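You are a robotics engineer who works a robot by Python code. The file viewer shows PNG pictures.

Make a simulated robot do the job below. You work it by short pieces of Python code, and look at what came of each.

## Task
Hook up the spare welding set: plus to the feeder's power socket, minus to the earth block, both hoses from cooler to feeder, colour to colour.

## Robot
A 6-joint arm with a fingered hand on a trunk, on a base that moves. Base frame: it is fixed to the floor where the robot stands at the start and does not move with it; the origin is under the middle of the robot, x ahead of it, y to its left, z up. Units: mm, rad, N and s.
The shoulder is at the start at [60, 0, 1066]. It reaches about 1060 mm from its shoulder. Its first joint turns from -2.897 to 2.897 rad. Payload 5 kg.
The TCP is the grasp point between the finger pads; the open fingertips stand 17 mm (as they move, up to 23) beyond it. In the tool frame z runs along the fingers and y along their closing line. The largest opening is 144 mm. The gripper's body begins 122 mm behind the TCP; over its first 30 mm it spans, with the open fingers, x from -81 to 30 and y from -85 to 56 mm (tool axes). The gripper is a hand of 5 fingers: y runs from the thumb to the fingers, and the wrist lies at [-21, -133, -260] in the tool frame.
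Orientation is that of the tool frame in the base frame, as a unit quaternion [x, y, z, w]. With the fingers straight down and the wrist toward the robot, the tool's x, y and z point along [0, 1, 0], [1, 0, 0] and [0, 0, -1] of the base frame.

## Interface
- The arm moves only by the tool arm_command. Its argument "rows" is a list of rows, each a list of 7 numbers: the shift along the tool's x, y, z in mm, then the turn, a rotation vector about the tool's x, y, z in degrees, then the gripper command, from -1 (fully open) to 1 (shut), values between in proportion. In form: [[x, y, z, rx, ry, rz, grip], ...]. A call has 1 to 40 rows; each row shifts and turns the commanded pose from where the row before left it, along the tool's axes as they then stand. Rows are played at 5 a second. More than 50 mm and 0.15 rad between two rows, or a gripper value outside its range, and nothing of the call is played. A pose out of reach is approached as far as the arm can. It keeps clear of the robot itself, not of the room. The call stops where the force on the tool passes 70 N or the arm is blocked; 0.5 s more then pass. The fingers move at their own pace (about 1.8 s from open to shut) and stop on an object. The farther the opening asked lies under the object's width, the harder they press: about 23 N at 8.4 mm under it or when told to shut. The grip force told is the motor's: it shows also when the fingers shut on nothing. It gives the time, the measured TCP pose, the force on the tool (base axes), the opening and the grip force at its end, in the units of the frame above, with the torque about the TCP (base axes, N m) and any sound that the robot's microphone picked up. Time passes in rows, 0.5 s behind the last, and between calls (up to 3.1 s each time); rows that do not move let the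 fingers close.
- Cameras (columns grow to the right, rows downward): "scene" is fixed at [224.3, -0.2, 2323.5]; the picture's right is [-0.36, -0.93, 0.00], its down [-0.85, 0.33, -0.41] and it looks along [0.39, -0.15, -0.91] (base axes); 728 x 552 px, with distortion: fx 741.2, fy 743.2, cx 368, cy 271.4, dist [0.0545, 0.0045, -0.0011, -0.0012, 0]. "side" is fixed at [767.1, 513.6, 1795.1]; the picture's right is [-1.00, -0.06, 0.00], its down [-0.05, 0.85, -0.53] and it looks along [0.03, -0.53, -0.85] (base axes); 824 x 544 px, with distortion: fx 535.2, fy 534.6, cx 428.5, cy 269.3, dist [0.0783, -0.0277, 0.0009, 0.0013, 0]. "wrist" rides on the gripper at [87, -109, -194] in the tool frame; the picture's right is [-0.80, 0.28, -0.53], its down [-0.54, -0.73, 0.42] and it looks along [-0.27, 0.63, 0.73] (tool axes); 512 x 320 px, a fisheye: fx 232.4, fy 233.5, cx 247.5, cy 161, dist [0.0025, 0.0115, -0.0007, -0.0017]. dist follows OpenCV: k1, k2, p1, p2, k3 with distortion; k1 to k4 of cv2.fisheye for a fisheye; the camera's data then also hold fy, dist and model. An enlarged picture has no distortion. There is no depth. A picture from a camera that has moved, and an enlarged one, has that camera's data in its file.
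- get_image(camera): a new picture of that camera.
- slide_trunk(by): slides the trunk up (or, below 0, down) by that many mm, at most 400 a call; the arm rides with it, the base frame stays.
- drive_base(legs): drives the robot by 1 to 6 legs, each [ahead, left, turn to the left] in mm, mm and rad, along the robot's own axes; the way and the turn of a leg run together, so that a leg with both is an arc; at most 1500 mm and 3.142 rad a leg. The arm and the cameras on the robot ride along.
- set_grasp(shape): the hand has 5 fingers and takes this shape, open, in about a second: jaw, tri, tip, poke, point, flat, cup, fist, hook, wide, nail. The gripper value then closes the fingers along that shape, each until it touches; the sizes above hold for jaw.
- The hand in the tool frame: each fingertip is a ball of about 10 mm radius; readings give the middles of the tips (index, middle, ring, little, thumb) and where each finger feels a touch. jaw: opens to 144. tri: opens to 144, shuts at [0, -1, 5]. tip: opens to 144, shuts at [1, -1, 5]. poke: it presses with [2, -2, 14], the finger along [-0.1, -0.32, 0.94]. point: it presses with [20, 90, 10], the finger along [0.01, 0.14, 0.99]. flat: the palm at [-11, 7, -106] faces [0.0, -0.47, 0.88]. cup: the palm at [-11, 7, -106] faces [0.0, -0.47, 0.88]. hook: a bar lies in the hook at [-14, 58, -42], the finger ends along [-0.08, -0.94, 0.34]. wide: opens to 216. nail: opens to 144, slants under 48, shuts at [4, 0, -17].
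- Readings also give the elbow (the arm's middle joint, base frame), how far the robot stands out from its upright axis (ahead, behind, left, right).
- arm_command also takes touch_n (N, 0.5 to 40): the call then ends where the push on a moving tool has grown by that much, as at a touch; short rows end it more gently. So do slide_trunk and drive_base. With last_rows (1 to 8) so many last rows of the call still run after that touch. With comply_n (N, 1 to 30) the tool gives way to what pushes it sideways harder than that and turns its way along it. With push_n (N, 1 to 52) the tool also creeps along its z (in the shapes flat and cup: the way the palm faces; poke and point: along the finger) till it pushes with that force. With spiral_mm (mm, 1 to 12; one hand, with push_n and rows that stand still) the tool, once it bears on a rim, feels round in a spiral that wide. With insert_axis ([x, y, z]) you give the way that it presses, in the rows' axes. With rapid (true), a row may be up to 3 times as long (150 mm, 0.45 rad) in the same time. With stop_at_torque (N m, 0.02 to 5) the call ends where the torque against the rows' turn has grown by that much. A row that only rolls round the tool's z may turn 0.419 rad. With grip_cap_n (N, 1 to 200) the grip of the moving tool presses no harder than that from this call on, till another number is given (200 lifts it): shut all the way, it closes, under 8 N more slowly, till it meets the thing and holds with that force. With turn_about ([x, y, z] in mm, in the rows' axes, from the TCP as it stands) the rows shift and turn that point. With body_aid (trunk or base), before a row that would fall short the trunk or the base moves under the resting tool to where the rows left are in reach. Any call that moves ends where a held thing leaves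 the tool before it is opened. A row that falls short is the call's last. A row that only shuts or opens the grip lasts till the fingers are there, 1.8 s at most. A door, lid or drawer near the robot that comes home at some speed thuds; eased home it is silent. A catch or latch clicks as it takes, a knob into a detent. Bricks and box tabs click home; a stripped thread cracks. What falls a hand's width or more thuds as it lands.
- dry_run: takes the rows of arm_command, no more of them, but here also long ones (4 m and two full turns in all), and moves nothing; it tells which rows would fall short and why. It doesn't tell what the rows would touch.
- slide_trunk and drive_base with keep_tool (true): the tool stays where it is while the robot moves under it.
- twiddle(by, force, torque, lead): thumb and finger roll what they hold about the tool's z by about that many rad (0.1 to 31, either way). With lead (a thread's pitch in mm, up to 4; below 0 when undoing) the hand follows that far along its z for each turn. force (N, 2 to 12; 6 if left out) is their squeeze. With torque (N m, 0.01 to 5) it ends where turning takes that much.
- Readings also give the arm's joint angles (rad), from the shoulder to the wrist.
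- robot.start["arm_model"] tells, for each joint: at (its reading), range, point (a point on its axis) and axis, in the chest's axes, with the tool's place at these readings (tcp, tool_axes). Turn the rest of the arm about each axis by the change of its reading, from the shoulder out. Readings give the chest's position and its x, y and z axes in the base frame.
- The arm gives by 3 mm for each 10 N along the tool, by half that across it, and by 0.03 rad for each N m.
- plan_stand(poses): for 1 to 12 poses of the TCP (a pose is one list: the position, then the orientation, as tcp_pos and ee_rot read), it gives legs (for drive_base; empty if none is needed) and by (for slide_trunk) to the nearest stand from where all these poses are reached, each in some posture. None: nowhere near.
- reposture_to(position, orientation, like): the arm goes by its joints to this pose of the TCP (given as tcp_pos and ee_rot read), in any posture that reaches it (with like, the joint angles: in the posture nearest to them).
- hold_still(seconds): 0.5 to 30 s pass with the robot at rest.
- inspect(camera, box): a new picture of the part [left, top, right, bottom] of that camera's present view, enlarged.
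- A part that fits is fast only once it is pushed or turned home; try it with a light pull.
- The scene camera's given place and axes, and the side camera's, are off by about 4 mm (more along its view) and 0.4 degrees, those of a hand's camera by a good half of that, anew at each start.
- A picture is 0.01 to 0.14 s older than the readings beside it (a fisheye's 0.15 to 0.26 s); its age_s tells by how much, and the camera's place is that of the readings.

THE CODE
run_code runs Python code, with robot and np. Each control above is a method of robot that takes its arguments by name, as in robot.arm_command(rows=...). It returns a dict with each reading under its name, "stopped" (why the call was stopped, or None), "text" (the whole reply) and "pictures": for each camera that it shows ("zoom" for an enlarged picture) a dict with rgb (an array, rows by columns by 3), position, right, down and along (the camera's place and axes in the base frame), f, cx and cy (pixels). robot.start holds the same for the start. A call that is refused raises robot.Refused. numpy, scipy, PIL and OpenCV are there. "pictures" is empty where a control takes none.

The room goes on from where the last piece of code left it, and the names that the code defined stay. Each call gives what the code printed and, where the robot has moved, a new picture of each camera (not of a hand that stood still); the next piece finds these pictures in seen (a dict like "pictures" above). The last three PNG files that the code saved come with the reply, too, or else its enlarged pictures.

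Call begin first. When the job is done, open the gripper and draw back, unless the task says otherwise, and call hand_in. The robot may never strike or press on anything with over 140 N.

Request:
begin()

```text
The code runs in /workdir/runs/start0.
t: 0.0
tcp_pos: [530.3, -97.4, 1158.9]
ee_rot: [0.707, 0.707, 0.0, 0.0]
force: [0.4, -0.8, 0.4]
moment: [-0.02, 0.05, 0.02]
gripper_width: 143.9
grip_force: 0.0
shape: jaw
fingertips: [[8.2, 80.7, 5.6], [-15.8, 82.4, 6.0], [-39.4, 82.6, -0.3], [-61.2, 79.6, -25.9], [0.2, -83.8, 3.2]]
joint angles: [0.342, -0.267, 0.0, 1.927, -0.01, 1.03, -0.724]
elbow: [7.4, 18.1, 1417.0]
trunk travel left (down, up): [-475.0, 115.0]
robot x, y, heading: [1.5, 0.1, 0.004]
stands out: [637.0, 319.0, 319.0, 319.0]
chest position: [1.5, 1.0, 1065.3]
chest axes: [[1.0, 0.0, -0.0004], [0.0, 1.0, -0.0002], [0.0004, 0.0002, 1.0]]
at 0 s; pictures: scene, wrist, side
```

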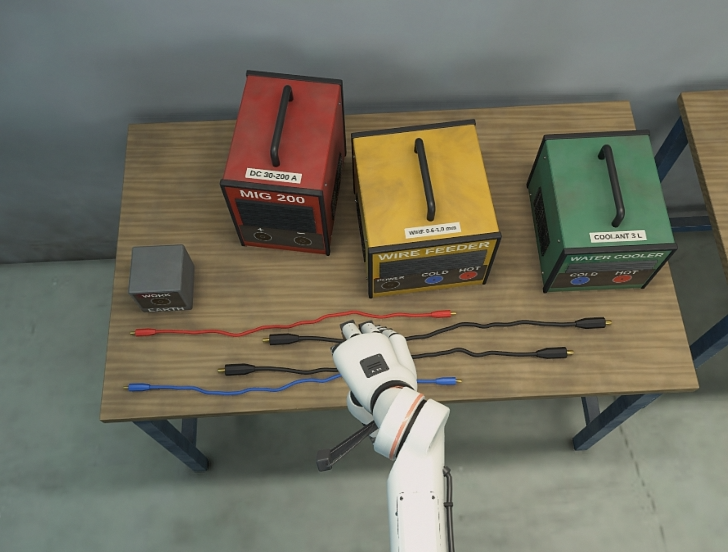

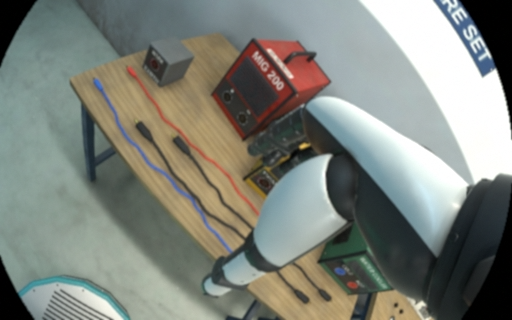

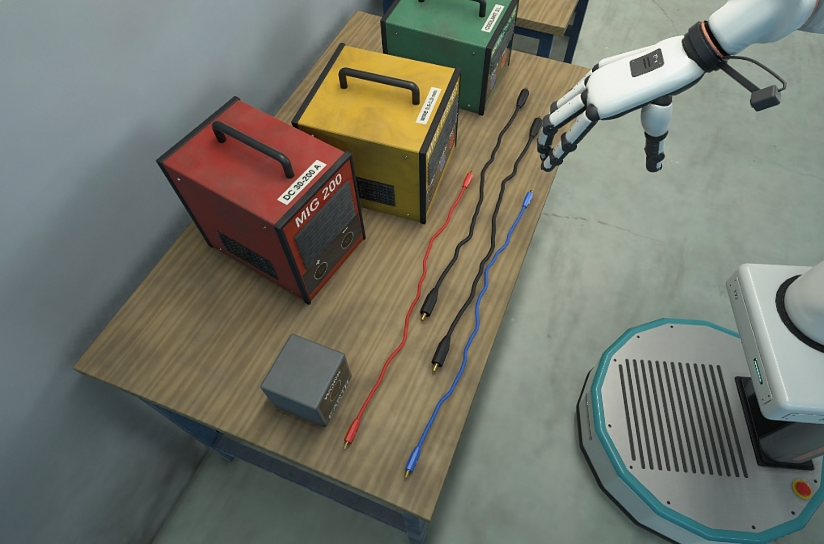

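```python
import numpy as np, cv2, json
from PIL import Image
print(robot.start.keys())
print(robot.start['arm_model'])
for k,v in robot.start['pictures'].items():
    print(k, {a:(b if a!='rgb' else b.shape) for a,b in v.items()})
def save(p,name):
    Image.fromarray(p['rgb'] if isinstance(p,dict) else p).save(name)
r=robot.inspect(camera='scene',box=[210,170,350,276]); save(r['pictures']['zoom'],'a.png')
print({a:(b if a!='rgb' else b.shape) for a,b in r['pictures']['zoom'].items()})
r=robot.inspect(camera='scene',box=[360,210,510,320]); save(r['pictures']['zoom'],'b.png')
r=robot.inspect(camera='scene',box=[110,240,290,400]); save(r['pictures']['zoom'],'c.png')
print(r['text'])
```

```text
dict_keys(['stopped', 'text', 't', 'tcp_pos', 'ee_rot', 'force', 'moment', 'gripper_width', 'grip_force', 'shape', 'fingertips', 'joint angles', 'elbow', 'trunk travel left (down, up)', 'robot x, y, heading', 'stands out', 'chest position', 'chest axes', 'pictures', 'arm_model'])
{'at': [0.34226, -0.26721, 0.0, 1.92737, -0.01117, 1.03044, -0.72396], 'range': [[-2.86234, 2.86234], [-1.46608, 2.05949], [0.0, 0.0], [0.03491, 2.56563], [-2.86234, 2.86234], [-2.86234, 2.86234], [-3.00197, 3.00197]], 'point': [[59.6, -0.2, -171.4], [59.6, -0.2, 0.3], [33.1, 9.2, 102.6], [7.0, 18.4, 351.8], [133.5, -26.6, 379.1], [395.2, -119.9, 354.3], [437.4, -119.9, 298.4]], 'axis': [[0.0004, 0.0002, -1.0], [0.3356, 0.942, 0.0003], [0.0, 0.0, 0.0], [0.3356, 0.942, 0.0003], [0.9383, -0.3343, -0.0888], [0.7591, 0.6488, -0.0538], [0.6022, 0.0001, -0.7983]], 'slides': [False, False, False, False, False, False, False], 'tcp': [528.7, -98.6, 94.2], 'tool_axes': [[0.0, 1.0, 0.0001], [1.0, 0.0, 0.0005], [0.0005, 0.0001, -1.0]]}
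scene {'position': array([ 2.2430e+02, -2.0000e-01,  2.3235e+03]), 'right': array([-0.3613, -0.9325,  0.    ]), 'down': array([-0.8485,  0.3287, -0.4148]), 'along': array([ 0.3867, -0.1498, -0.9099]), 'f': 741.2, 'cx': 368.0, 'cy': 271.4, 'fy': 743.2, 'dist': array([ 0.0545,  0.0045, -0.0011, -0.0012,  0.    ]), 'model': 'radial', 'age_s': 0.049, 'rgb': (552, 728, 3)}
wrist {'position': array([ 419.5,  -11.5, 1353.5]), 'right': array([ 0.2838, -0.7962,  0.5343]), 'down': array([-0.7259, -0.5424, -0.4228]), 'along': array([ 0.6265, -0.2679, -0.7319]), 'f': 232.4, 'cx': 247.5, 'cy': 161.0, 'fy': 233.5, 'dist': array([ 0.0025,  0.0115, -0.0007, -0.0017]), 'model': 'fisheye', 'age_s': 0.221, 'rgb': (320, 512, 3)}
side {'position': array([ 767.1,  513.6, 1795.1]), 'right': array([-0.9981, -0.061 ,  0.    ]), 'down': array([-0.0518,  0.8474, -0.5284]), 'along': array([ 0.0323, -0.5275, -0.849 ]), 'f': 535.2, 'cx': 428.5, 'cy': 269.3, 'fy': 534.6, 'dist': array([ 0.0783, -0.0277,  0.0009,  0.0013,  0.    ]), 'model': 'radial', 'age_s': 0.039, 'rgb': (544, 824, 3)}
{'position': array([ 2.2430e+02, -2.0000e-01,  2.3235e+03]), 'right': array([-0.3613, -0.9325,  0.    ]), 'down': array([-0.8485,  0.3287, -0.4148]), 'along': array([ 0.3867, -0.1498, -0.9099]), 'f': 3854.0, 'cx': 820.0, 'cy': 524.9, 'age_s': 0.049, 'rgb': (549, 728, 3)}
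3.45 times; it has an f, cx and cy of its own
at 0 s; pictures: a.png, b.png, c.png
```

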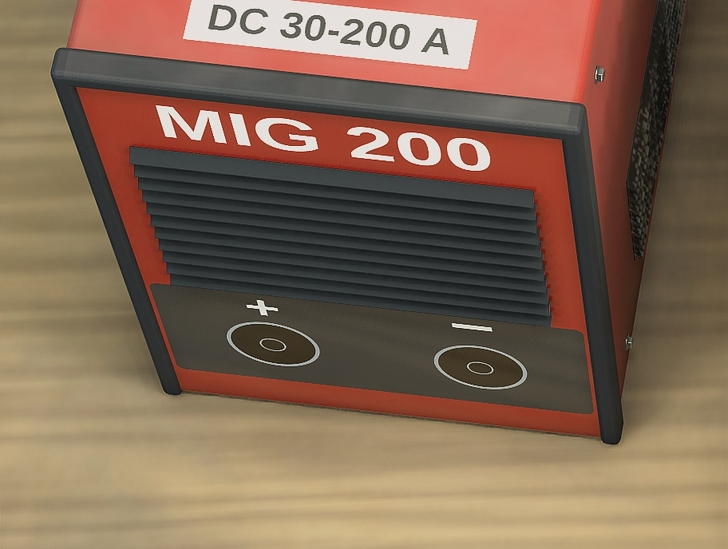

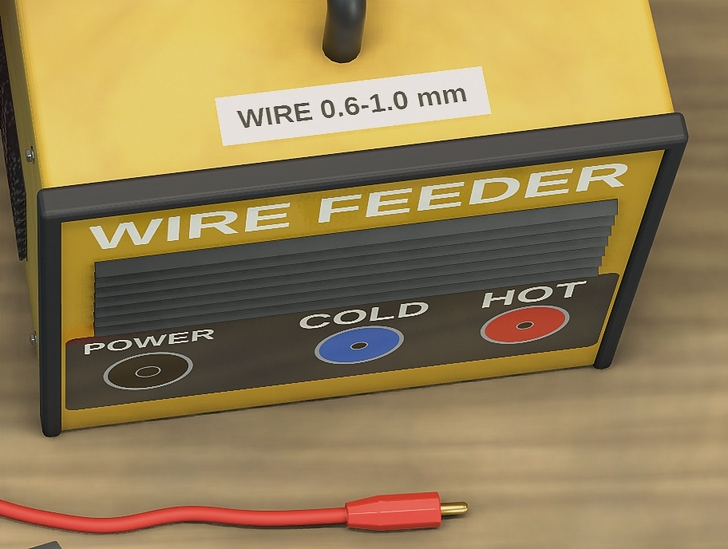

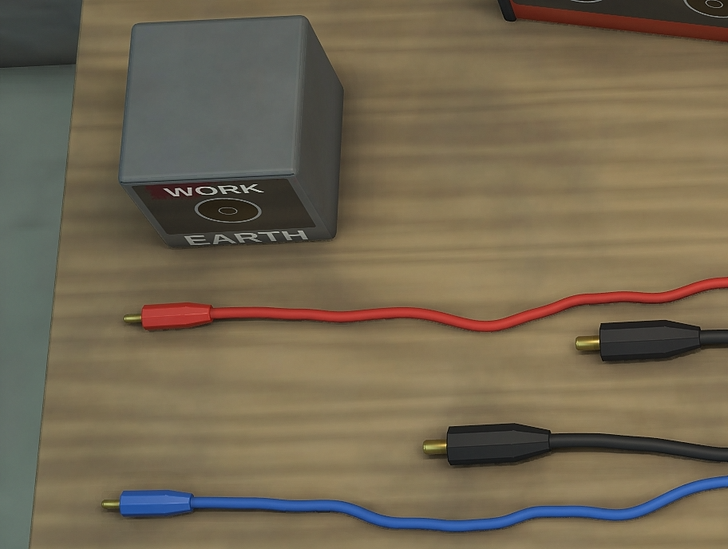

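```python
Z={}
def zoom(cam,box,name):
    r=robot.inspect(camera=cam,box=box); p=r['pictures']['zoom']; save(p,name); Z[name]=p; return p
zoom('scene',[530,225,690,345],'a.png')
zoom('scene',[430,290,630,400],'b.png')
zoom('wrist',[380,0,512,100],'c.png')
```

```text
at 0 s; pictures: a.png, b.png, c.png
```

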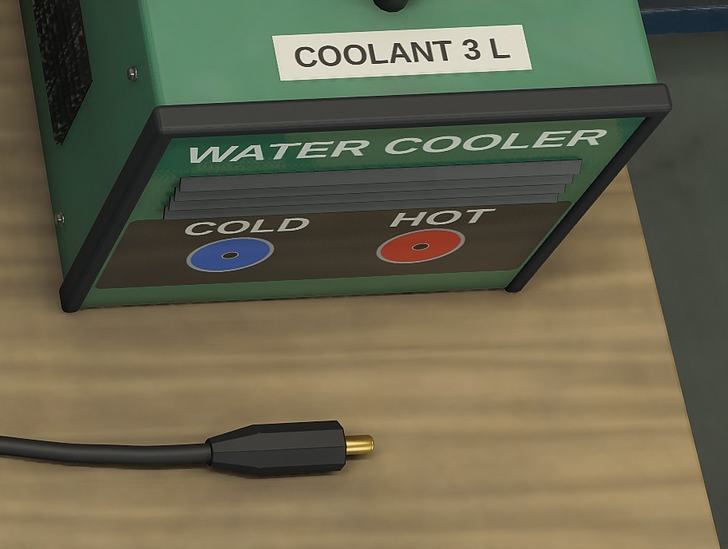

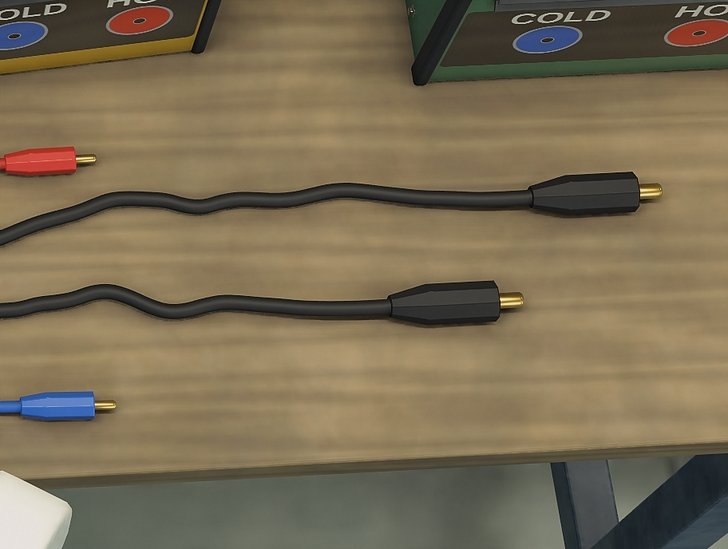

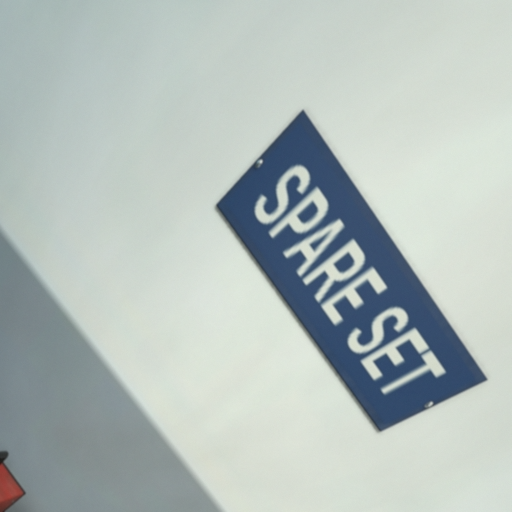

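```python
zoom('side',[270,170,400,310],'d.png')
zoom('side',[400,280,480,380],'e.png')
zoom('side',[250,320,430,490],'f.png')
```

```text
at 0 s; pictures: d.png, e.png, f.png
```

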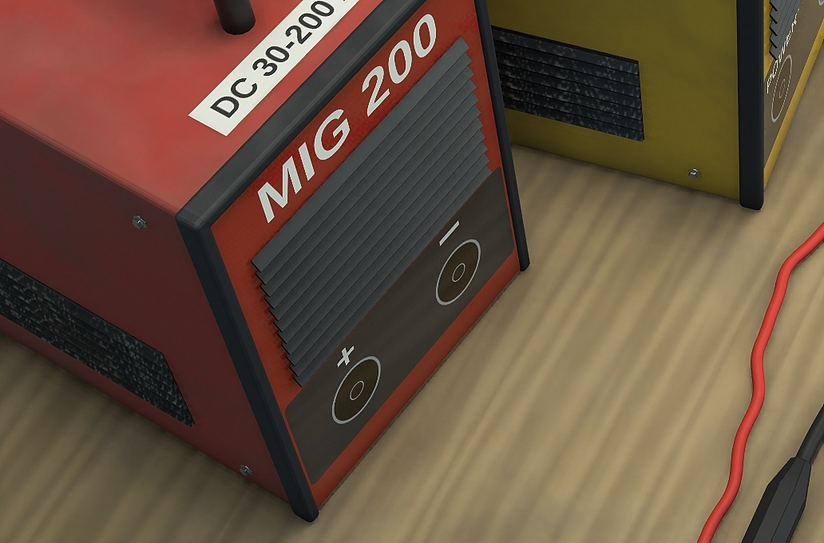

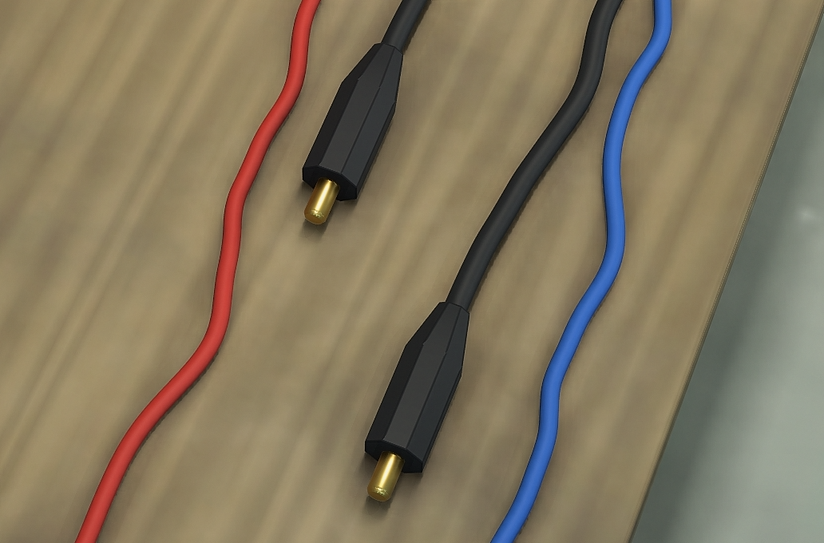

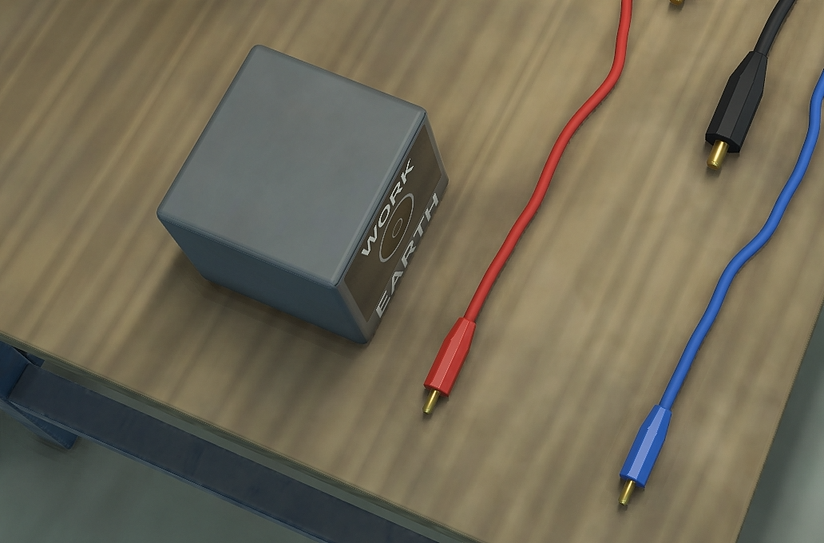

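```python
from scipy.spatial.transform import Rotation as Rot
from scipy.optimize import least_squares
np.set_printoptions(precision=1,suppress=True,linewidth=150)
def Kof(p): return np.array([[p['f'],0,p['cx']],[0,p.get('fy',p['f']),p['cy']],[0,0,1.]])
def Rof(p):
    M=np.array([p['right'],p['down'],p['along']],float)
    u,s,vt=np.linalg.svd(M); return u@vt
def ray(p,uv):
    uv=np.array(uv,float).reshape(1,1,2)
    if 'dist' in p and p.get('model')=='fisheye': n=cv2.fisheye.undistortPoints(uv,Kof(p),np.array(p['dist'],float))[0,0]
    elif 'dist' in p: n=cv2.undistortPoints(uv,Kof(p),np.array(p['dist'],float))[0,0]
    else: n=np.array([(uv[0,0,0]-p['cx'])/p['f'],(uv[0,0,1]-p['cy'])/p.get('fy',p['f'])])
    d=Rof(p).T@np.array([n[0],n[1],1.]); return np.array(p['position'],float),d/np.linalg.norm(d)
def proj(p,X):
    c=Rof(p)@(np.array(X,float)-p['position'])
    if 'dist' in p and p.get('model')=='fisheye': return cv2.fisheye.projectPoints(c.reshape(1,1,3),np.zeros(3),np.zeros(3),Kof(p),np.array(p['dist'],float))[0][0,0]
    if 'dist' in p: return cv2.projectPoints(c.reshape(1,3),np.zeros(3),np.zeros(3),Kof(p),np.array(p['dist'],float))[0][0,0]
    return np.array([p['cx']+p['f']*c[0]/c[2],p['cy']+p.get('fy',p['f'])*c[1]/c[2]])
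def tri(*rays):
    A=np.zeros((3,3));b=np.zeros(3)
    for o,d in rays:
        M=np.eye(3)-np.outer(d,d);A+=M;b+=M@o
    X=np.linalg.solve(A,b)
    return X,[float(np.linalg.norm(np.cross(X-o,d))) for o,d in rays]
def onz(r,z):
    o,d=r; return o+d*(z-o[2])/d[2]
def boxat(cam,X,w):
    p=robot.start['pictures'][cam] if cam!='wrist' else None
    u,v=proj(p,X); H,W=p['rgb'].shape[:2]; h=w*H/W
    l=min(max(u-w/2,0),W-w); t=min(max(v-h/2,0),H-h)
    return [int(l),int(t),int(l+w),int(t+h)]
S=robot.start['pictures']['scene']; D=robot.start['pictures']['side']
pts={'plus':((262,236),(320.5,271)),'minus':((302,240.5),(346,240)),'earth':((161,301),(339,392)),
'redL':((130,334),(345,448)),'redR':((456,314),(472,170)),'blueL':((124,389),(406,478)),'blueR':((462,380.5),(532,189)),
'k1L':((262,341),(422,320)),'k2L':((217,370),(433,372)),'tabNL':((100,421),(430,520)),'tabFL':((129,124),(75,369))}
for k,(a,b) in pts.items(): print(k,*tri(ray(S,a),ray(D,b)))
zoom('side',[410,90,500,210],'a.png')
zoom('side',[460,10,570,130],'b.png')
zoom('side',[450,130,570,220],'c.png')
```

```text
plus [1023.2  -55.6  845.9] [4.233139322099316, 4.233139322099187]
minus [ 980.7 -135.5  847. ] [5.083786299829536, 5.083786299829538]
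earth [950.1 195.2 841.5] [0.48994359366715173, 0.4899435936672293]
redL [930.1 282.3 785.8] [4.913884627522766, 4.913884627522623]
redR [ 711.4 -397.9  797.7] [4.986532525919771, 4.986532525919776]
blueL [816.3 324.7 777.3] [3.8446542646347246, 3.844654264634653]
blueR [ 567.6 -347.7  796.4] [3.0790606686505018, 3.0790606686505217]
k1L [807.2  19.9 794.4] [4.757195288410915, 4.757195288411024]
k2L [779.3 129.6 791.8] [3.2696545107416823, 3.269654510741837]
tabNL [769.9 387.9 769.8] [3.7493006469995587, 3.749300646999548]
tabFL [1477.3  154.9  778.3] [4.428152780880032, 4.428152780880045]
at 0 s; pictures: a.png, b.png, c.png
```

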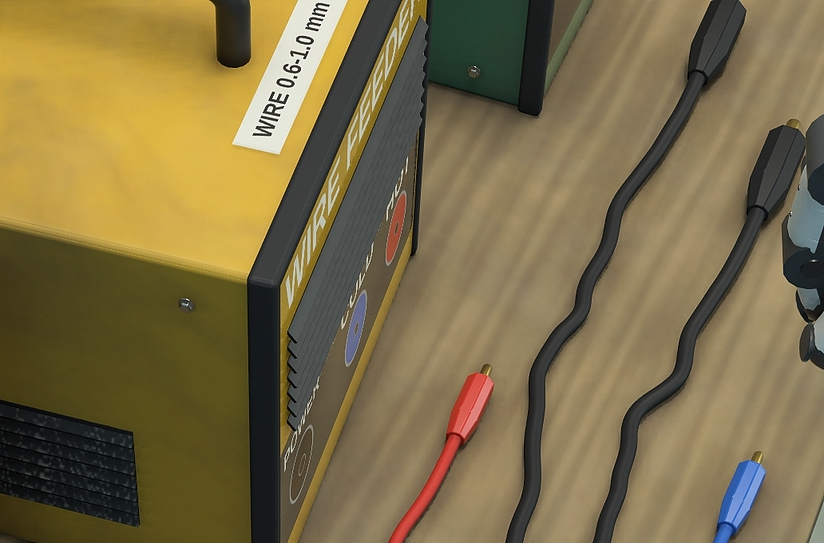

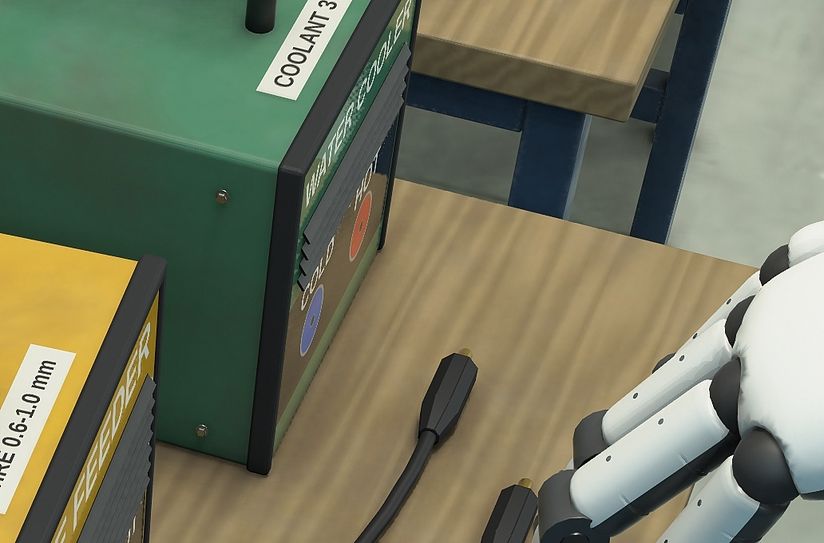

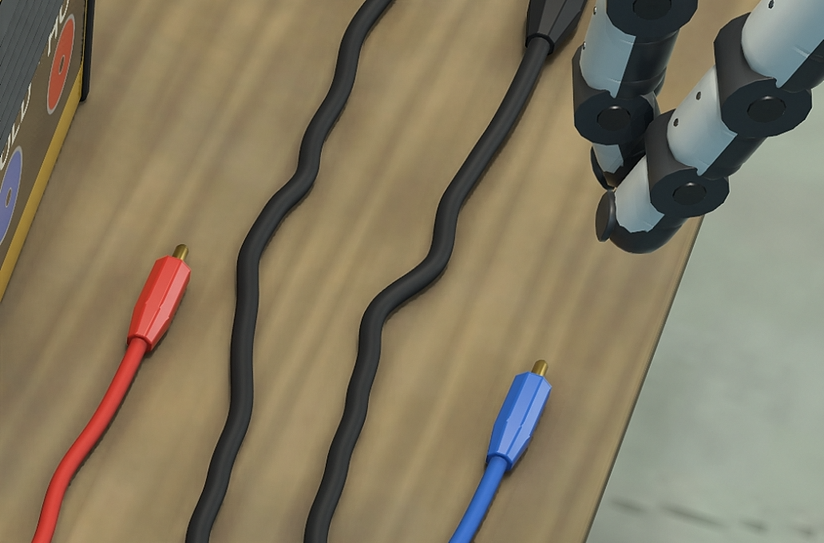

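```python
import time
last=robot.start
LOG=[]
def upd(r):
    global last
    if 'tcp_pos' in r: last=r
    return r
def P(): return np.array(last['tcp_pos'],float)
def Rm(): return Rot.from_quat(last['ee_rot']).as_matrix()
def brief(r=None):
    r=r or last
    print('t',r['t'],'p',np.array(r['tcp_pos']),'F',np.array(r['force']),'M',list(r['moment']),'w',r['gripper_width'],'gf',r['grip_force'],'stop',r['stopped'])
grip=-1.0
def rows_to(p0,R0,p1,R1,g,step=30,rstep=0.12,n=None):
    rv=Rot.from_matrix(R0.T@R1).as_rotvec()
    if n is None: n=max(1,int(np.ceil(max(np.linalg.norm(p1-p0)/step,np.linalg.norm(rv)/rstep))))
    rows=[];Rc=R0.copy()
    for i in range(n):
        rows.append([*(Rc.T@((p1-p0)/n)),*np.degrees(rv/n),g]); Rc=Rc@Rot.from_rotvec(rv/n).as_matrix()
    return [[float(x) for x in r] for r in rows]
print(robot.start['text'])
for sh in ['tri','tip','nail']:
    r=upd(robot.set_grasp(shape=sh)); print(sh,r['gripper_width'],r['fingertips'])
    for g in [0.3,0.7]:
        r=upd(robot.arm_command(rows=[[0,0,0,0,0,0,g]])); print('  ',g,r['gripper_width'],r['fingertips'])
    if sh!='nail': zoom('side',[500,10,800,210],sh+'.png')
print(r['text']); print(r['ee_rot'],r['tcp_pos'])
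```

```text
t: 0.0
tcp_pos: [530.3, -97.4, 1158.9]
ee_rot: [0.707, 0.707, 0.0, 0.0]
force: [0.4, -0.8, 0.4]
moment: [-0.02, 0.05, 0.02]
gripper_width: 143.9
grip_force: 0.0
shape: jaw
fingertips: [[8.2, 80.7, 5.6], [-15.8, 82.4, 6.0], [-39.4, 82.6, -0.3], [-61.2, 79.6, -25.9], [0.2, -83.8, 3.2]]
joint angles: [0.342, -0.267, 0.0, 1.927, -0.01, 1.03, -0.724]
elbow: [7.4, 18.1, 1417.0]
trunk travel left (down, up): [-475.0, 115.0]
robot x, y, heading: [1.5, 0.1, 0.004]
stands out: [637.0, 319.0, 319.0, 319.0]
chest position: [1.5, 1.0, 1065.3]
chest axes: [[1.0, 0.0, -0.0004], [0.0, 1.0, -0.0002], [0.0004, 0.0002, 1.0]]
tri 143.2 [[11.8, 81.1, 4.8], [-13.0, 81.8, 6.3], [-35.7, -11.1, -75.3], [-52.1, -13.1, -80.1], [0.2, -83.8, 3.2]]
   0.3 48.9 [[11.5, 34.2, 4.8], [-12.7, 34.2, 5.9], [-35.8, -10.0, -78.4], [-52.3, -11.6, -88.5], [0.3, -34.9, 3.9]]
   0.7 22.2 [[12.2, 19.6, 5.2], [-12.1, 16.7, 3.5], [-35.2, -9.8, -82.5], [-52.1, -11.1, -91.3], [0.0, -13.9, 1.9]]
tip 133.6 [[0.9, 75.0, 5.5], [-12.9, -4.9, -63.8], [-35.3, -9.3, -79.3], [-51.0, -10.7, -88.4], [-0.3, -80.8, 3.0]]
   0.3 51.2 [[1.0, 33.2, 5.0], [-11.2, -4.2, -68.4], [-35.3, -10.5, -79.1], [-51.8, -12.3, -88.3], [-0.7, -35.7, 4.5]]
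   0.7 18.5 [[1.2, 19.5, 6.5], [-12.6, -5.4, -66.7], [-34.6, -9.9, -78.4], [-51.8, -12.3, -88.3], [0.0, -22.5, 5.1]]
nail 134.9 [[-0.3, 80.4, 4.5], [-12.6, -5.4, -66.7], [-34.8, -10.6, -79.0], [-52.3, -11.1, -86.9], [0.1, -82.4, 2.3]]
   0.3 51.5 [[2.2, 33.4, -14.0], [-12.2, -4.7, -67.3], [-34.8, -10.6, -79.0], [-51.0, -12.2, -88.1], [0.3, -36.0, -11.9]]
   0.7 21.4 [[4.1, 21.4, -15.4], [-12.2, -4.1, -66.9], [-34.8, -10.6, -79.0], [-52.8, -11.5, -88.1], [3.6, -22.6, -18.4]]
t: 13.0
tcp_pos: [530.6, -97.3, 1158.7]
ee_rot: [0.707, 0.707, 0.0, 0.0]
force: [0.3, 0.5, -0.4]
mean force: [-0.08, 0.01, -0.1]
moment: [0.01, 0.0, 0.0]
gripper_width: 21.4
grip_force: 0.0
shape: nail
fingertips: [[4.1, 21.4, -15.4], [-12.2, -4.1, -66.9], [-34.8, -10.6, -79.0], [-52.8, -11.5, -88.1], [3.6, -22.6, -18.4]]
joint angles: [0.342, -0.267, 0.0, 1.927, -0.012, 1.03, -0.723]
elbow: [5.7, 16.8, 1417.4]
joints allow a turn about the tool's z of: [2.443, -1.745]
trunk travel left (down, up): [-475.0, 115.0]
robot x, y, heading: [1.5, 0.1, 0.004]
stands out: [611.0, 319.0, 319.0, 319.0]
chest position: [1.5, 1.0, 1065.3]
chest axes: [[1.0, 0.0, -0.0004], [0.0, 1.0, -0.0002], [0.0004, 0.0002, 1.0]]
[0.707, 0.707, 0.0, 0.0] [530.6, -97.3, 1158.7]
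at 13 s; pictures: scene, wrist, side, tri.png, tip.png
```

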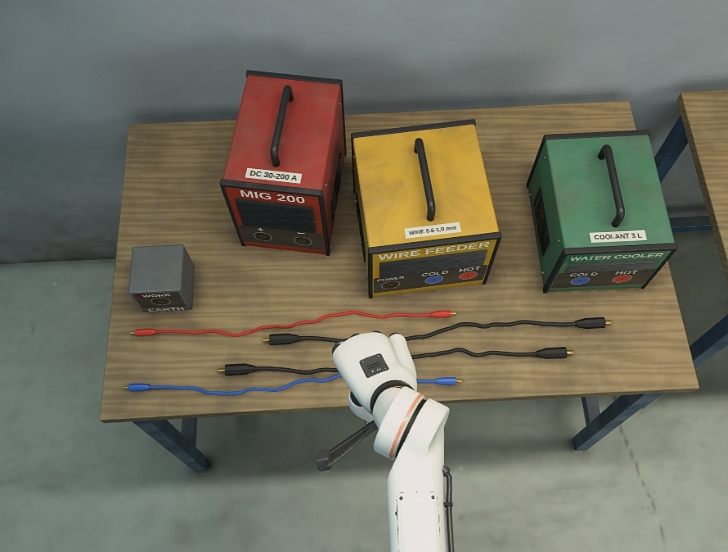

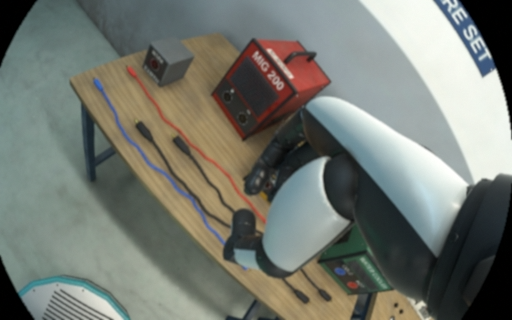

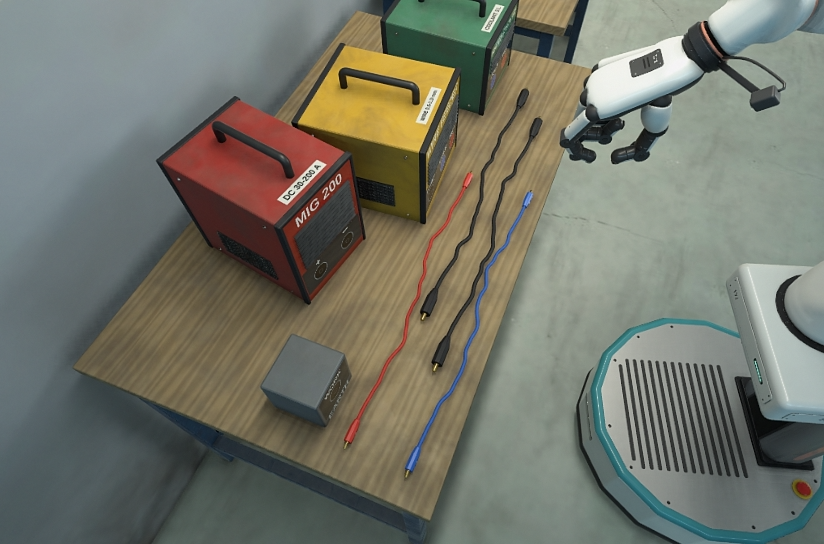

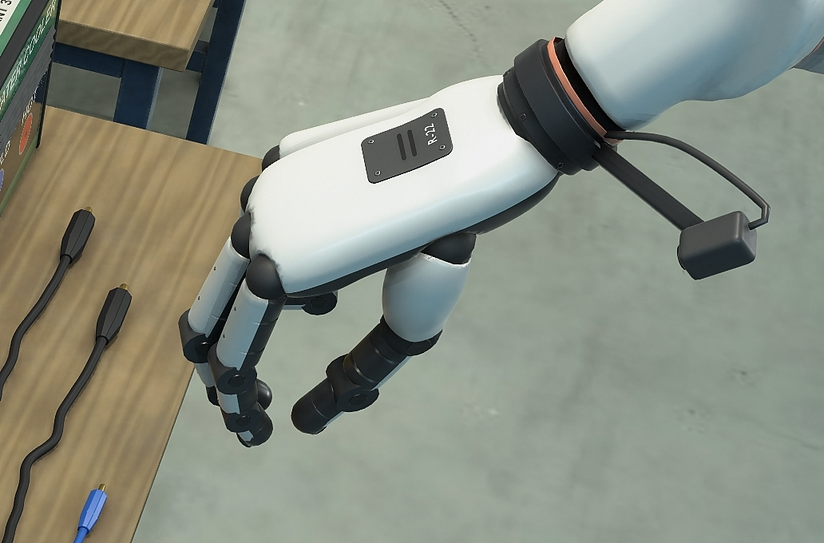

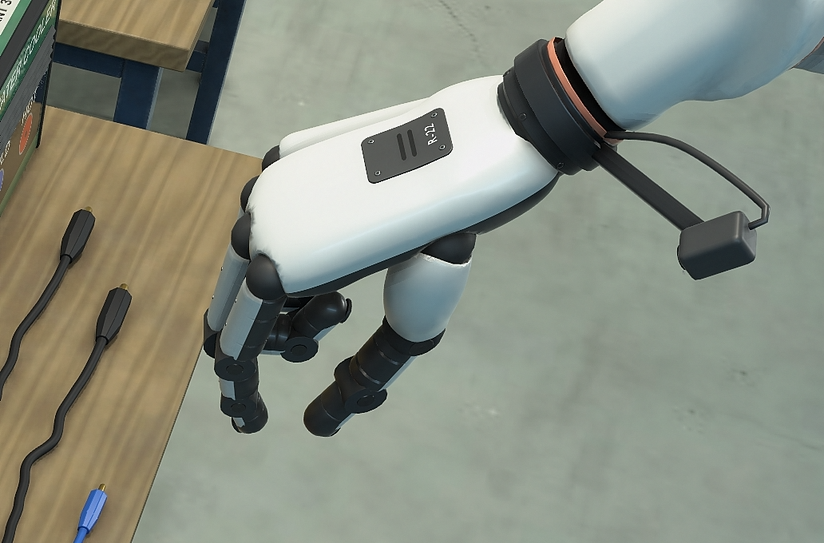

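```python
AM=robot.start['arm_model']
def fk(q,full=False):
    T=np.eye(4);pts=[]
    for i in range(7):
        a=np.array(AM['axis'][i],float);p=np.array(AM['point'][i],float)
        pts.append(T[:3,:3]@p+T[:3,3])
        if np.linalg.norm(a)<.5: continue
        Ri=Rot.from_rotvec(a/np.linalg.norm(a)*(q[i]-AM['at'][i])).as_matrix()
        Ti=np.eye(4);Ti[:3,:3]=Ri;Ti[:3,3]=p-Ri@p;T=T@Ti
    p=T[:3,:3]@np.array(AM['tcp'])+T[:3,3];R=T[:3,:3]@np.array(AM['tool_axes']).T
    return (p,R,pts) if full else (p,R)
print(fk(last['joint angles']))
a=onz(ray(S,(100,421)),785);b=onz(ray(S,(699,388)),785);c=onz(ray(S,(129,124)),785)
print(a,b,c,np.degrees(np.arctan2(*(b-a)[1::-1])),np.degrees(np.arctan2(*(c-a)[1::-1])))
for n,(s,d) in {'migTL':((220,181),(277,229)),'migTR':((323,191),(351,153)),'feedTL':((367,249),(420,152)),'feedTR':((502,233),(459,68)),'coolTL':((564,248),(490,37)),'earthTL':((129,292),(323,400))}.items(): print(n,*tri(ray(S,s),ray(D,d)))
```

```text
(array([528.9, -98.7,  94.3]), array([[ 0.,  1.,  0.],
       [ 1., -0., -0.],
       [-0.,  0., -1.]]))
[761.7 386.5 785. ] [ 374.5 -806.9  785. ] [1466.3  154.8  785. ] -107.97350626628051 -18.2025155766112
migTL [1053.4   -7.2 1058.3] [2.5442713557179277, 2.544271355718187]
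migTR [ 954.4 -188.2 1061. ] [0.03789314531851675, 0.03789314531884859]
feedTL [ 826.2 -231.6 1024. ] [4.065585631626772, 4.065585631626762]
feedTR [ 761.  -492.3 1020.2] [0.898905593870859, 0.8989055938710414]
coolTL [ 690.4 -591.2 1025. ] [5.78222255078237, 5.782222550782449]
earthTL [956.5 238.6 921.5] [3.4116951345580673, 3.4116951345583386]
at 13 s; pictures: none, as the robot has not moved
```

```python
np.set_printoptions(precision=2,suppress=True,linewidth=160)
U=np.array([-0.309,-0.951,0]);V=np.array([0.951,-0.309,0]);UP=np.array([0,0,1.])
def W(u,v,z): return u*U+v*V+z*UP
def T(X): X=np.array(X,float); return np.array([X@U,X@V,X[2]])
def dirv(a):
    "a: degrees CCW from +u (90 = toward the wall)"
    return np.cos(np.radians(a))*U+np.sin(np.radians(a))*V
def Rg(a,lean,fwd=True):
    d=dirv(a);t=np.radians(lean);z=-UP*np.cos(t)+d*np.sin(t);x=(d*np.cos(t)+UP*np.sin(t))*(1 if fwd else -1)
    x/=np.linalg.norm(x);z/=np.linalg.norm(z)
    return np.array([x,np.cross(z,x),z]).T
lo=np.array([r[0] for r in AM['range']]);hi=np.array([r[1] for r in AM['range']]);act=[0,1,3,4,5,6]
def ik(p,R,q0,chest=None):
    c=np.array(last['chest position']) if chest is None else chest
    q=np.array(q0,float)
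    def f(x):
        q[act]=x;pp,RR=fk(q);return np.r_[pp+c-p,300*Rot.from_matrix(R.T@RR).as_rotvec()]
    s=least_squares(f,np.clip(q[act],lo[act]+1e-4,hi[act]-1e-4),bounds=(lo[act],hi[act]));q[act]=s.x
    return q.copy(),np.linalg.norm(s.fun)
def track(p0,R0,p1,R1,q,n=8):
    rv=Rot.from_matrix(R0.T@R1).as_rotvec();worst=0
    for i in range(1,n+1):
        q,e=ik(p0+(p1-p0)*i/n,R0@Rot.from_rotvec(rv*i/n).as_matrix(),q);worst=max(worst,e)
    return q,worst
q0=last['joint angles']
for nm,(u,v,z,a,l,fw) in {'k1L':(-230,761,805,180,30,1),'plus':(-265,955,845,80,30,1),'earth':(-479,810,845,90,30,1),'fcold':(95,855,845,98,30,1),'fhot':(170,865,845,98,30,1),
 'k1R':(350,760,805,0,45,0),'k2R':(360,700,805,0,45,0),'power':(8,835,845,98,45,0),'minus':(-180,940,845,80,45,0),'ccold':(400,815,845,92,45,0),'chot':(490,820,845,92,45,0),'blueR':(120,650,805,0,45,0),'redR':(120,800,805,0,45,0),'blueL':(-260,660,805,180,30,1)}.items():
    q,e=track(P(),Rm(),W(u,v,z),Rg(a,l,fw),q0)
    pts=fk(q,True)[2]
    print(nm,q,round(e,1),'wrist',T(pts[5]+last['chest position']).round(),T(pts[6]+last['chest position']).round())
o,d=ray(robot.start['pictures']['wrist'],(465,30)); print('sign',T(o+d*(1400-o@V)/(d@V)))
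```

```text
k1L [ 0.21  0.75  0.    1.66  1.51  0.39 -1.29] 0.0 wrist [ -81.  628. 1020.] [-109.  670.  971.]
plus [-0.16  1.48  0.    0.21 -1.31  1.63  1.98] 75.6 wrist [-368.  742. 1053.] [-327.  773. 1005.]
earth [-0.46  1.47  0.    0.21 -1.37  1.82  1.98] 55.9 wrist [-556.  608. 1057.] [-520.  642. 1008.]
fcold [ 0.32  0.81  0.    1.42 -1.33  0.74  2.28] 0.0 wrist [ -16.  689. 1060.] [  21.  723. 1011.]
fhot [ 0.44  0.85  0.    1.35 -1.27  0.66  2.18] 0.0 wrist [  59.  699. 1060.] [  96.  733. 1011.]
k1R [ 0.65  0.84  0.    1.53 -2.11  0.43  1.13] 0.0 wrist [ 181.  627. 1004.] [221. 669. 964.]
k2R [ 0.71  0.73  0.    1.74 -2.41  0.46  1.4 ] 0.0 wrist [ 191.  567. 1004.] [231. 609. 964.]
power [ 0.55  0.94  0.    1.14  0.69  1.15 -3.  ] 50.2 wrist [ 140.  725. 1079.] [  97.  755. 1033.]
minus [ 0.23  1.02  0.    1.08  1.14  0.55 -2.75] 0.0 wrist [ -78.  750. 1044.] [-113.  797. 1004.]
ccold [ 1.03  1.56  0.    0.03  0.39  1.7  -3.  ] 62.5 wrist [ 480.  638. 1063.] [ 445.  681. 1020.]
chot [ 1.09  1.56  0.    0.03  0.42  1.62 -3.  ] 101.9 wrist [ 516.  605. 1062.] [ 487.  652. 1020.]
blueR [ 0.25  0.57  0.    2.06 -2.12  0.81  1.31] 0.0 wrist [ -49.  517. 1004.] [ -9. 559. 964.]
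redR [ 0.27  0.86  0.    1.5  -1.78  0.74  0.9 ] 0.0 wrist [ -49.  667. 1004.] [ -9. 709. 964.]
blueL [ 0.12  0.57  0.    2.    2.06  0.39 -1.8 ] 0.0 wrist [-111.  527. 1020.] [-139.  569.  971.]
sign [  91.18 1400.   1613.35]
at 13 s; pictures: none, as the robot has not moved
```

```python
AX=[np.array(a,float)/max(np.linalg.norm(a),1e-9) for a in AM['axis']];PT=[np.array(p,float) for p in AM['point']];AT=np.array(AM['at'])
def rod(a,t):
    K=np.array([[0,-a[2],a[1]],[a[2],0,-a[0]],[-a[1],a[0],0]]);return np.eye(3)+np.sin(t)*K+(1-np.cos(t))*K@K
TC=np.array(AM['tcp']);TA=np.array(AM['tool_axes']).T
def fkj(q):
    R=np.eye(3);t=np.zeros(3);ax=[];pt=[]
    for i in act:
        ax.append(R@AX[i]);pt.append(R@PT[i]+t)
        Ri=rod(AX[i],q[i]-AT[i]);t=t+R@(PT[i]-Ri@PT[i]);R=R@Ri
    p=R@TC+t;ax=np.array(ax);pt=np.array(pt)
    J=np.r_[np.cross(ax,p-pt).T/300,ax.T]
    return p,R@TA,J,pt
def ik2(p,R,q,it=30):
    q=np.array(q,float)
    for k in range(it):
        pp,RR,J,_=fkj(q);e=np.r_[(p-pp)/300,cv2.Rodrigues(R@RR.T)[0].ravel()]
        if np.linalg.norm(e)<1e-3:break
        dq=J.T@np.linalg.solve(J@J.T+1e-4*np.eye(6),e);m=np.abs(dq).max()
        q[act]+=dq*min(1,.4/m)
    return q,np.linalg.norm(e)*300,np.linalg.svd(J)[1][-1]
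def chestT(u,v,z,hd=None):
    hd=np.arctan2(V[1],V[0]) if hd is None else hd
    return W(u,v,z),Rot.from_rotvec([0,0,hd]).as_matrix()
def evalpath(ch,poses,qs=None,n=5):
    c,Rc=ch
    q=np.array(qs if qs is not None else [0,-.1,0,1.9,0,1.1,-.5]);out=[];smin=9;marg=9;emax=0
    pp,RR,_,_=fkj(q);prev=(pp,RR)
    for k,(p,R) in enumerate(poses):
        p=Rc.T@(p-c);R=Rc.T@R;rv=cv2.Rodrigues(prev[1].T@R)[0].ravel()
        for i in range(1,n+1):
            q,e,s=ik2(prev[0]+(p-prev[0])*i/n,prev[1]@cv2.Rodrigues(rv*i/n)[0],q)
            if k>0 or i==n:
                smin=min(smin,s);emax=max(emax,e);marg=min(marg,(q-lo)[act].min(),(hi-q)[act].min())
        prev=(p,R);out.append(q.copy())
    return smin,marg,emax,out
ops={'k1L-plus':[(W(-230,761,805),Rg(180,30)),(W(-250,800,900),Rg(130,30)),(W(-265,955,845),Rg(80,30))],
'k1R-power':[(W(330,760,805),Rg(0,45,0)),(W(150,750,950),Rg(50,45,0)),(W(8,835,845),Rg(98,45,0))],
'k2L-earth':[(W(-330,700,805),Rg(180,30)),(W(-400,720,900),Rg(130,30)),(W(-479,810,845),Rg(90,30))],
'k2R-minus':[(W(250,700,805),Rg(0,45,0)),(W(50,750,950),Rg(50,45,0)),(W(-180,940,845),Rg(80,45,0))],
'blueR-cc':[(W(120,650,805),Rg(0,45,0)),(W(300,700,900),Rg(50,45,0)),(W(400,815,845),Rg(92,45,0))],
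'redR-ch':[(W(120,800,805),Rg(0,45,0)),(W(400,720,900),Rg(50,45,0)),(W(490,815,845),Rg(92,45,0))],
'blueL-fc':[(W(-260,660,805),Rg(180,30)),(W(-100,720,900),Rg(130,30)),(W(95,855,845),Rg(98,30))],
'redL-fh':[(W(-150,790,805),Rg(180,30)),(W(0,720,900),Rg(130,30)),(W(170,865,845),Rg(98,30))]}
t0=time.time()
for nm,ps in ops.items():
    res=[]
    for u in range(-500,601,150):
        for v in (50,150,230):
            for z in (700,800,900,1000):
                s,m,e,o=evalpath(chestT(u,v,z),ps,n=3)
                if e<1 and m>0.1: res.append((round(s,2),round(m,2),u,v,z))
    res.sort(reverse=True);print(nm,len(res),[tuple(float(x) for x in r) for r in res[:8]],time.time()-t0)
```

```text
k1L-plus 31 [(0.29, 0.9, -500.0, 230.0, 700.0), (0.27, 0.68, -350.0, 230.0, 700.0), (0.25, 0.55, -200.0, 230.0, 700.0), (0.24, 0.84, -500.0, 150.0, 800.0), (0.22, 0.64, -350.0, 150.0, 800.0), (0.21, 0.65, -500.0, 230.0, 800.0), (0.21, 0.44, -350.0, 230.0, 800.0), (0.2, 0.87, -350.0, 150.0, 700.0)] 5.844086647033691
k1R-power 39 [(0.27, 0.58, 250.0, 50.0, 700.0), (0.25, 0.3, 100.0, 50.0, 700.0), (0.24, 1.0, 550.0, 230.0, 700.0), (0.24, 1.0, 550.0, 150.0, 700.0), (0.24, 0.88, 400.0, 150.0, 700.0), (0.24, 0.55, 250.0, 150.0, 700.0), (0.23, 0.91, 400.0, 50.0, 700.0), (0.22, 0.67, 400.0, 230.0, 700.0)] 9.836875438690186
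k2L-earth 29 [(0.28, 0.96, -500.0, 50.0, 700.0), (0.27, 0.71, -500.0, 150.0, 700.0), (0.25, 0.6, -350.0, 150.0, 700.0), (0.24, 0.56, -500.0, 230.0, 700.0), (0.23, 0.72, -500.0, 50.0, 800.0), (0.22, 0.85, -350.0, 50.0, 700.0), (0.22, 0.43, -350.0, 230.0, 700.0), (0.21, 0.47, -500.0, 150.0, 800.0)] 16.943641662597656
k2R-minus 51 [(0.25, 0.45, 250.0, 230.0, 700.0), (0.24, 0.53, 100.0, 150.0, 700.0), (0.22, 0.62, 250.0, 150.0, 700.0), (0.22, 0.53, 400.0, 230.0, 800.0), (0.22, 0.34, 100.0, 230.0, 700.0), (0.21, 0.28, -350.0, 150.0, 700.0), (0.2, 0.82, -50.0, 50.0, 700.0), (0.2, 0.16, -350.0, 230.0, 700.0)] 21.460869073867798
blueR-cc 11 [(0.23, 0.25, 400.0, 50.0, 700.0), (0.22, 0.15, 400.0, 150.0, 700.0), (0.2, 0.46, 550.0, 230.0, 700.0), (0.16, 0.49, 550.0, 150.0, 700.0), (0.15, 0.26, 550.0, 230.0, 800.0), (0.13, 0.32, 550.0, 50.0, 800.0), (0.13, 0.26, 550.0, 150.0, 800.0), (0.09, 0.35, 250.0, 50.0, 900.0)] 30.084177494049072
redR-ch 5 [(0.11, 0.1, 100.0, 230.0, 900.0), (0.07, 0.51, 250.0, 50.0, 900.0), (0.07, 0.3, 100.0, 150.0, 900.0), (0.07, 0.22, 250.0, 150.0, 900.0), (0.06, 0.26, 550.0, 150.0, 900.0)] 37.783024311065674
blueL-fc 72 [(0.29, 0.51, -350.0, 230.0, 700.0), (0.27, 0.76, 250.0, 230.0, 700.0), (0.27, 0.65, -500.0, 230.0, 800.0), (0.27, 0.49, -200.0, 150.0, 700.0), (0.26, 0.92, 250.0, 150.0, 700.0), (0.26, 0.73, -50.0, 50.0, 700.0), (0.26, 0.66, -350.0, 150.0, 700.0), (0.25, 1.0, 400.0, 230.0, 800.0)] 41.885576009750366
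redL-fh 76 [(0.29, 0.81, -200.0, 150.0, 700.0), (0.28, 1.02, 400.0, 230.0, 700.0), (0.28, 0.65, -200.0, 230.0, 700.0), (0.27, 0.93, -350.0, 230.0, 700.0), (0.27, 0.89, 250.0, 150.0, 700.0), (0.26, 0.85, -350.0, 150.0, 800.0), (0.26, 0.68, -50.0, 150.0, 700.0), (0.25, 0.97, 100.0, 50.0, 700.0)] 44.764901638031006
at 13 s; pictures: none, as the robot has not moved
```

```python
from scipy import ndimage as ndi
def projN(p,X):
    X=np.array(X,float).reshape(-1,3);c=(X-p['position'])@Rof(p).T
    if 'dist' in p and p.get('model')=='fisheye': return cv2.fisheye.projectPoints(c.reshape(-1,1,3),np.zeros(3),np.zeros(3),Kof(p),np.array(p['dist'],float))[0][:,0]
    if 'dist' in p: return cv2.projectPoints(c,np.zeros(3),np.zeros(3),Kof(p),np.array(p['dist'],float))[0][:,0]
    return np.c_[p['cx']+p['f']*c[:,0]/c[:,2],p['cy']+p.get('fy',p['f'])*c[:,1]/c[:,2]]
def rect(p,C,ex,ey,hw,hh,res):
    xs=np.arange(-hw,hw+1e-6,res);ys=np.arange(-hh,hh+1e-6,res);xx,yy=np.meshgrid(xs,ys)
    uv=projN(p,C+xx.reshape(-1,1)*ex+yy.reshape(-1,1)*ey).reshape(*xx.shape,2).astype(np.float32)
    return cv2.remap(p['rgb'],uv[...,0],uv[...,1],cv2.INTER_CUBIC)
def zat(cam,X,w,view=None):
    p=view or (robot.start['pictures'][cam] if cam!='wrist' else robot.get_image(camera='wrist')['pictures']['wrist'])
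    u,v=proj(p,X);H,Wd=p['rgb'].shape[:2];h=w*H/Wd if cam!='wrist' else w
    l=min(max(u-w/2,0),Wd-w);t=min(max(v-h/2,0),H-h)
    return robot.inspect(camera=cam,box=[int(l),int(t),int(l+w),int(t+h)])['pictures']['zoom']
def ang2n(a): return dirv(a)
def facedir(a,b): d=T(b)-T(a); return np.degrees(np.arctan2(d[1],d[0]))
print(facedir((1053.4,-7.2,0),(954.4,-188.2,0)),facedir((826.2,-231.6,0),(761,-492.3,0)))
SK={'plus':((262,236),79.5),'minus':((302,240.5),79.5),'earth':((161,301),90),'power':((390.5,285),94),'fcold':((434,280),94),'fhot':((468.5,275.5),94),'ccold':((580,281),91),'chot':((623,279),91)}
SP={k:onz(ray(S,v[0]),846) for k,v in SK.items()};SA={k:v[1] for k,v in SK.items()}
LB={'lmig':onz(ray(S,(273.5,175.5)),1058),'lfeed':onz(ray(S,(432,230.5)),1022),'lcool':onz(ray(S,(618,237)),1022)}
LA={'lmig':79.5,'lfeed':94,'lcool':91}
for k in SP: print(k,T(SP[k]))
ims=[]
for cam in ['scene','side']:
    row=[]
    for k in SP:
        z=zat(cam,SP[k],120);row.append(rect(z,SP[k],dirv(SA[k]-90),-UP,40,40,.4))
    ims.append(np.hstack(row))
save(np.vstack(ims),'a.png')
ims=[]
for cam in ['scene','side']:
    row=[]
    for k in LB:
        z=zat(cam,LB[k],130);row.append(rect(z,LB[k],dirv(LA[k]-90),-dirv(LA[k]),80,40,.4))
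    ims.append(np.hstack(row))
save(np.vstack(ims),'b.png')
```

```text
-10.676879174048075 3.95866002974947
plus [-263.53  985.43  846.  ]
minus [-174.61  969.34  846.  ]
earth [-478.04  840.8   846.  ]
power [ 15.22 850.71 846.  ]
fcold [110.65 857.26 846.  ]
fhot [186.81 863.76 846.  ]
ccold [426.33 837.3  846.  ]
chot [519.45 836.84 846.  ]
at 13 s; pictures: a.png, b.png
```

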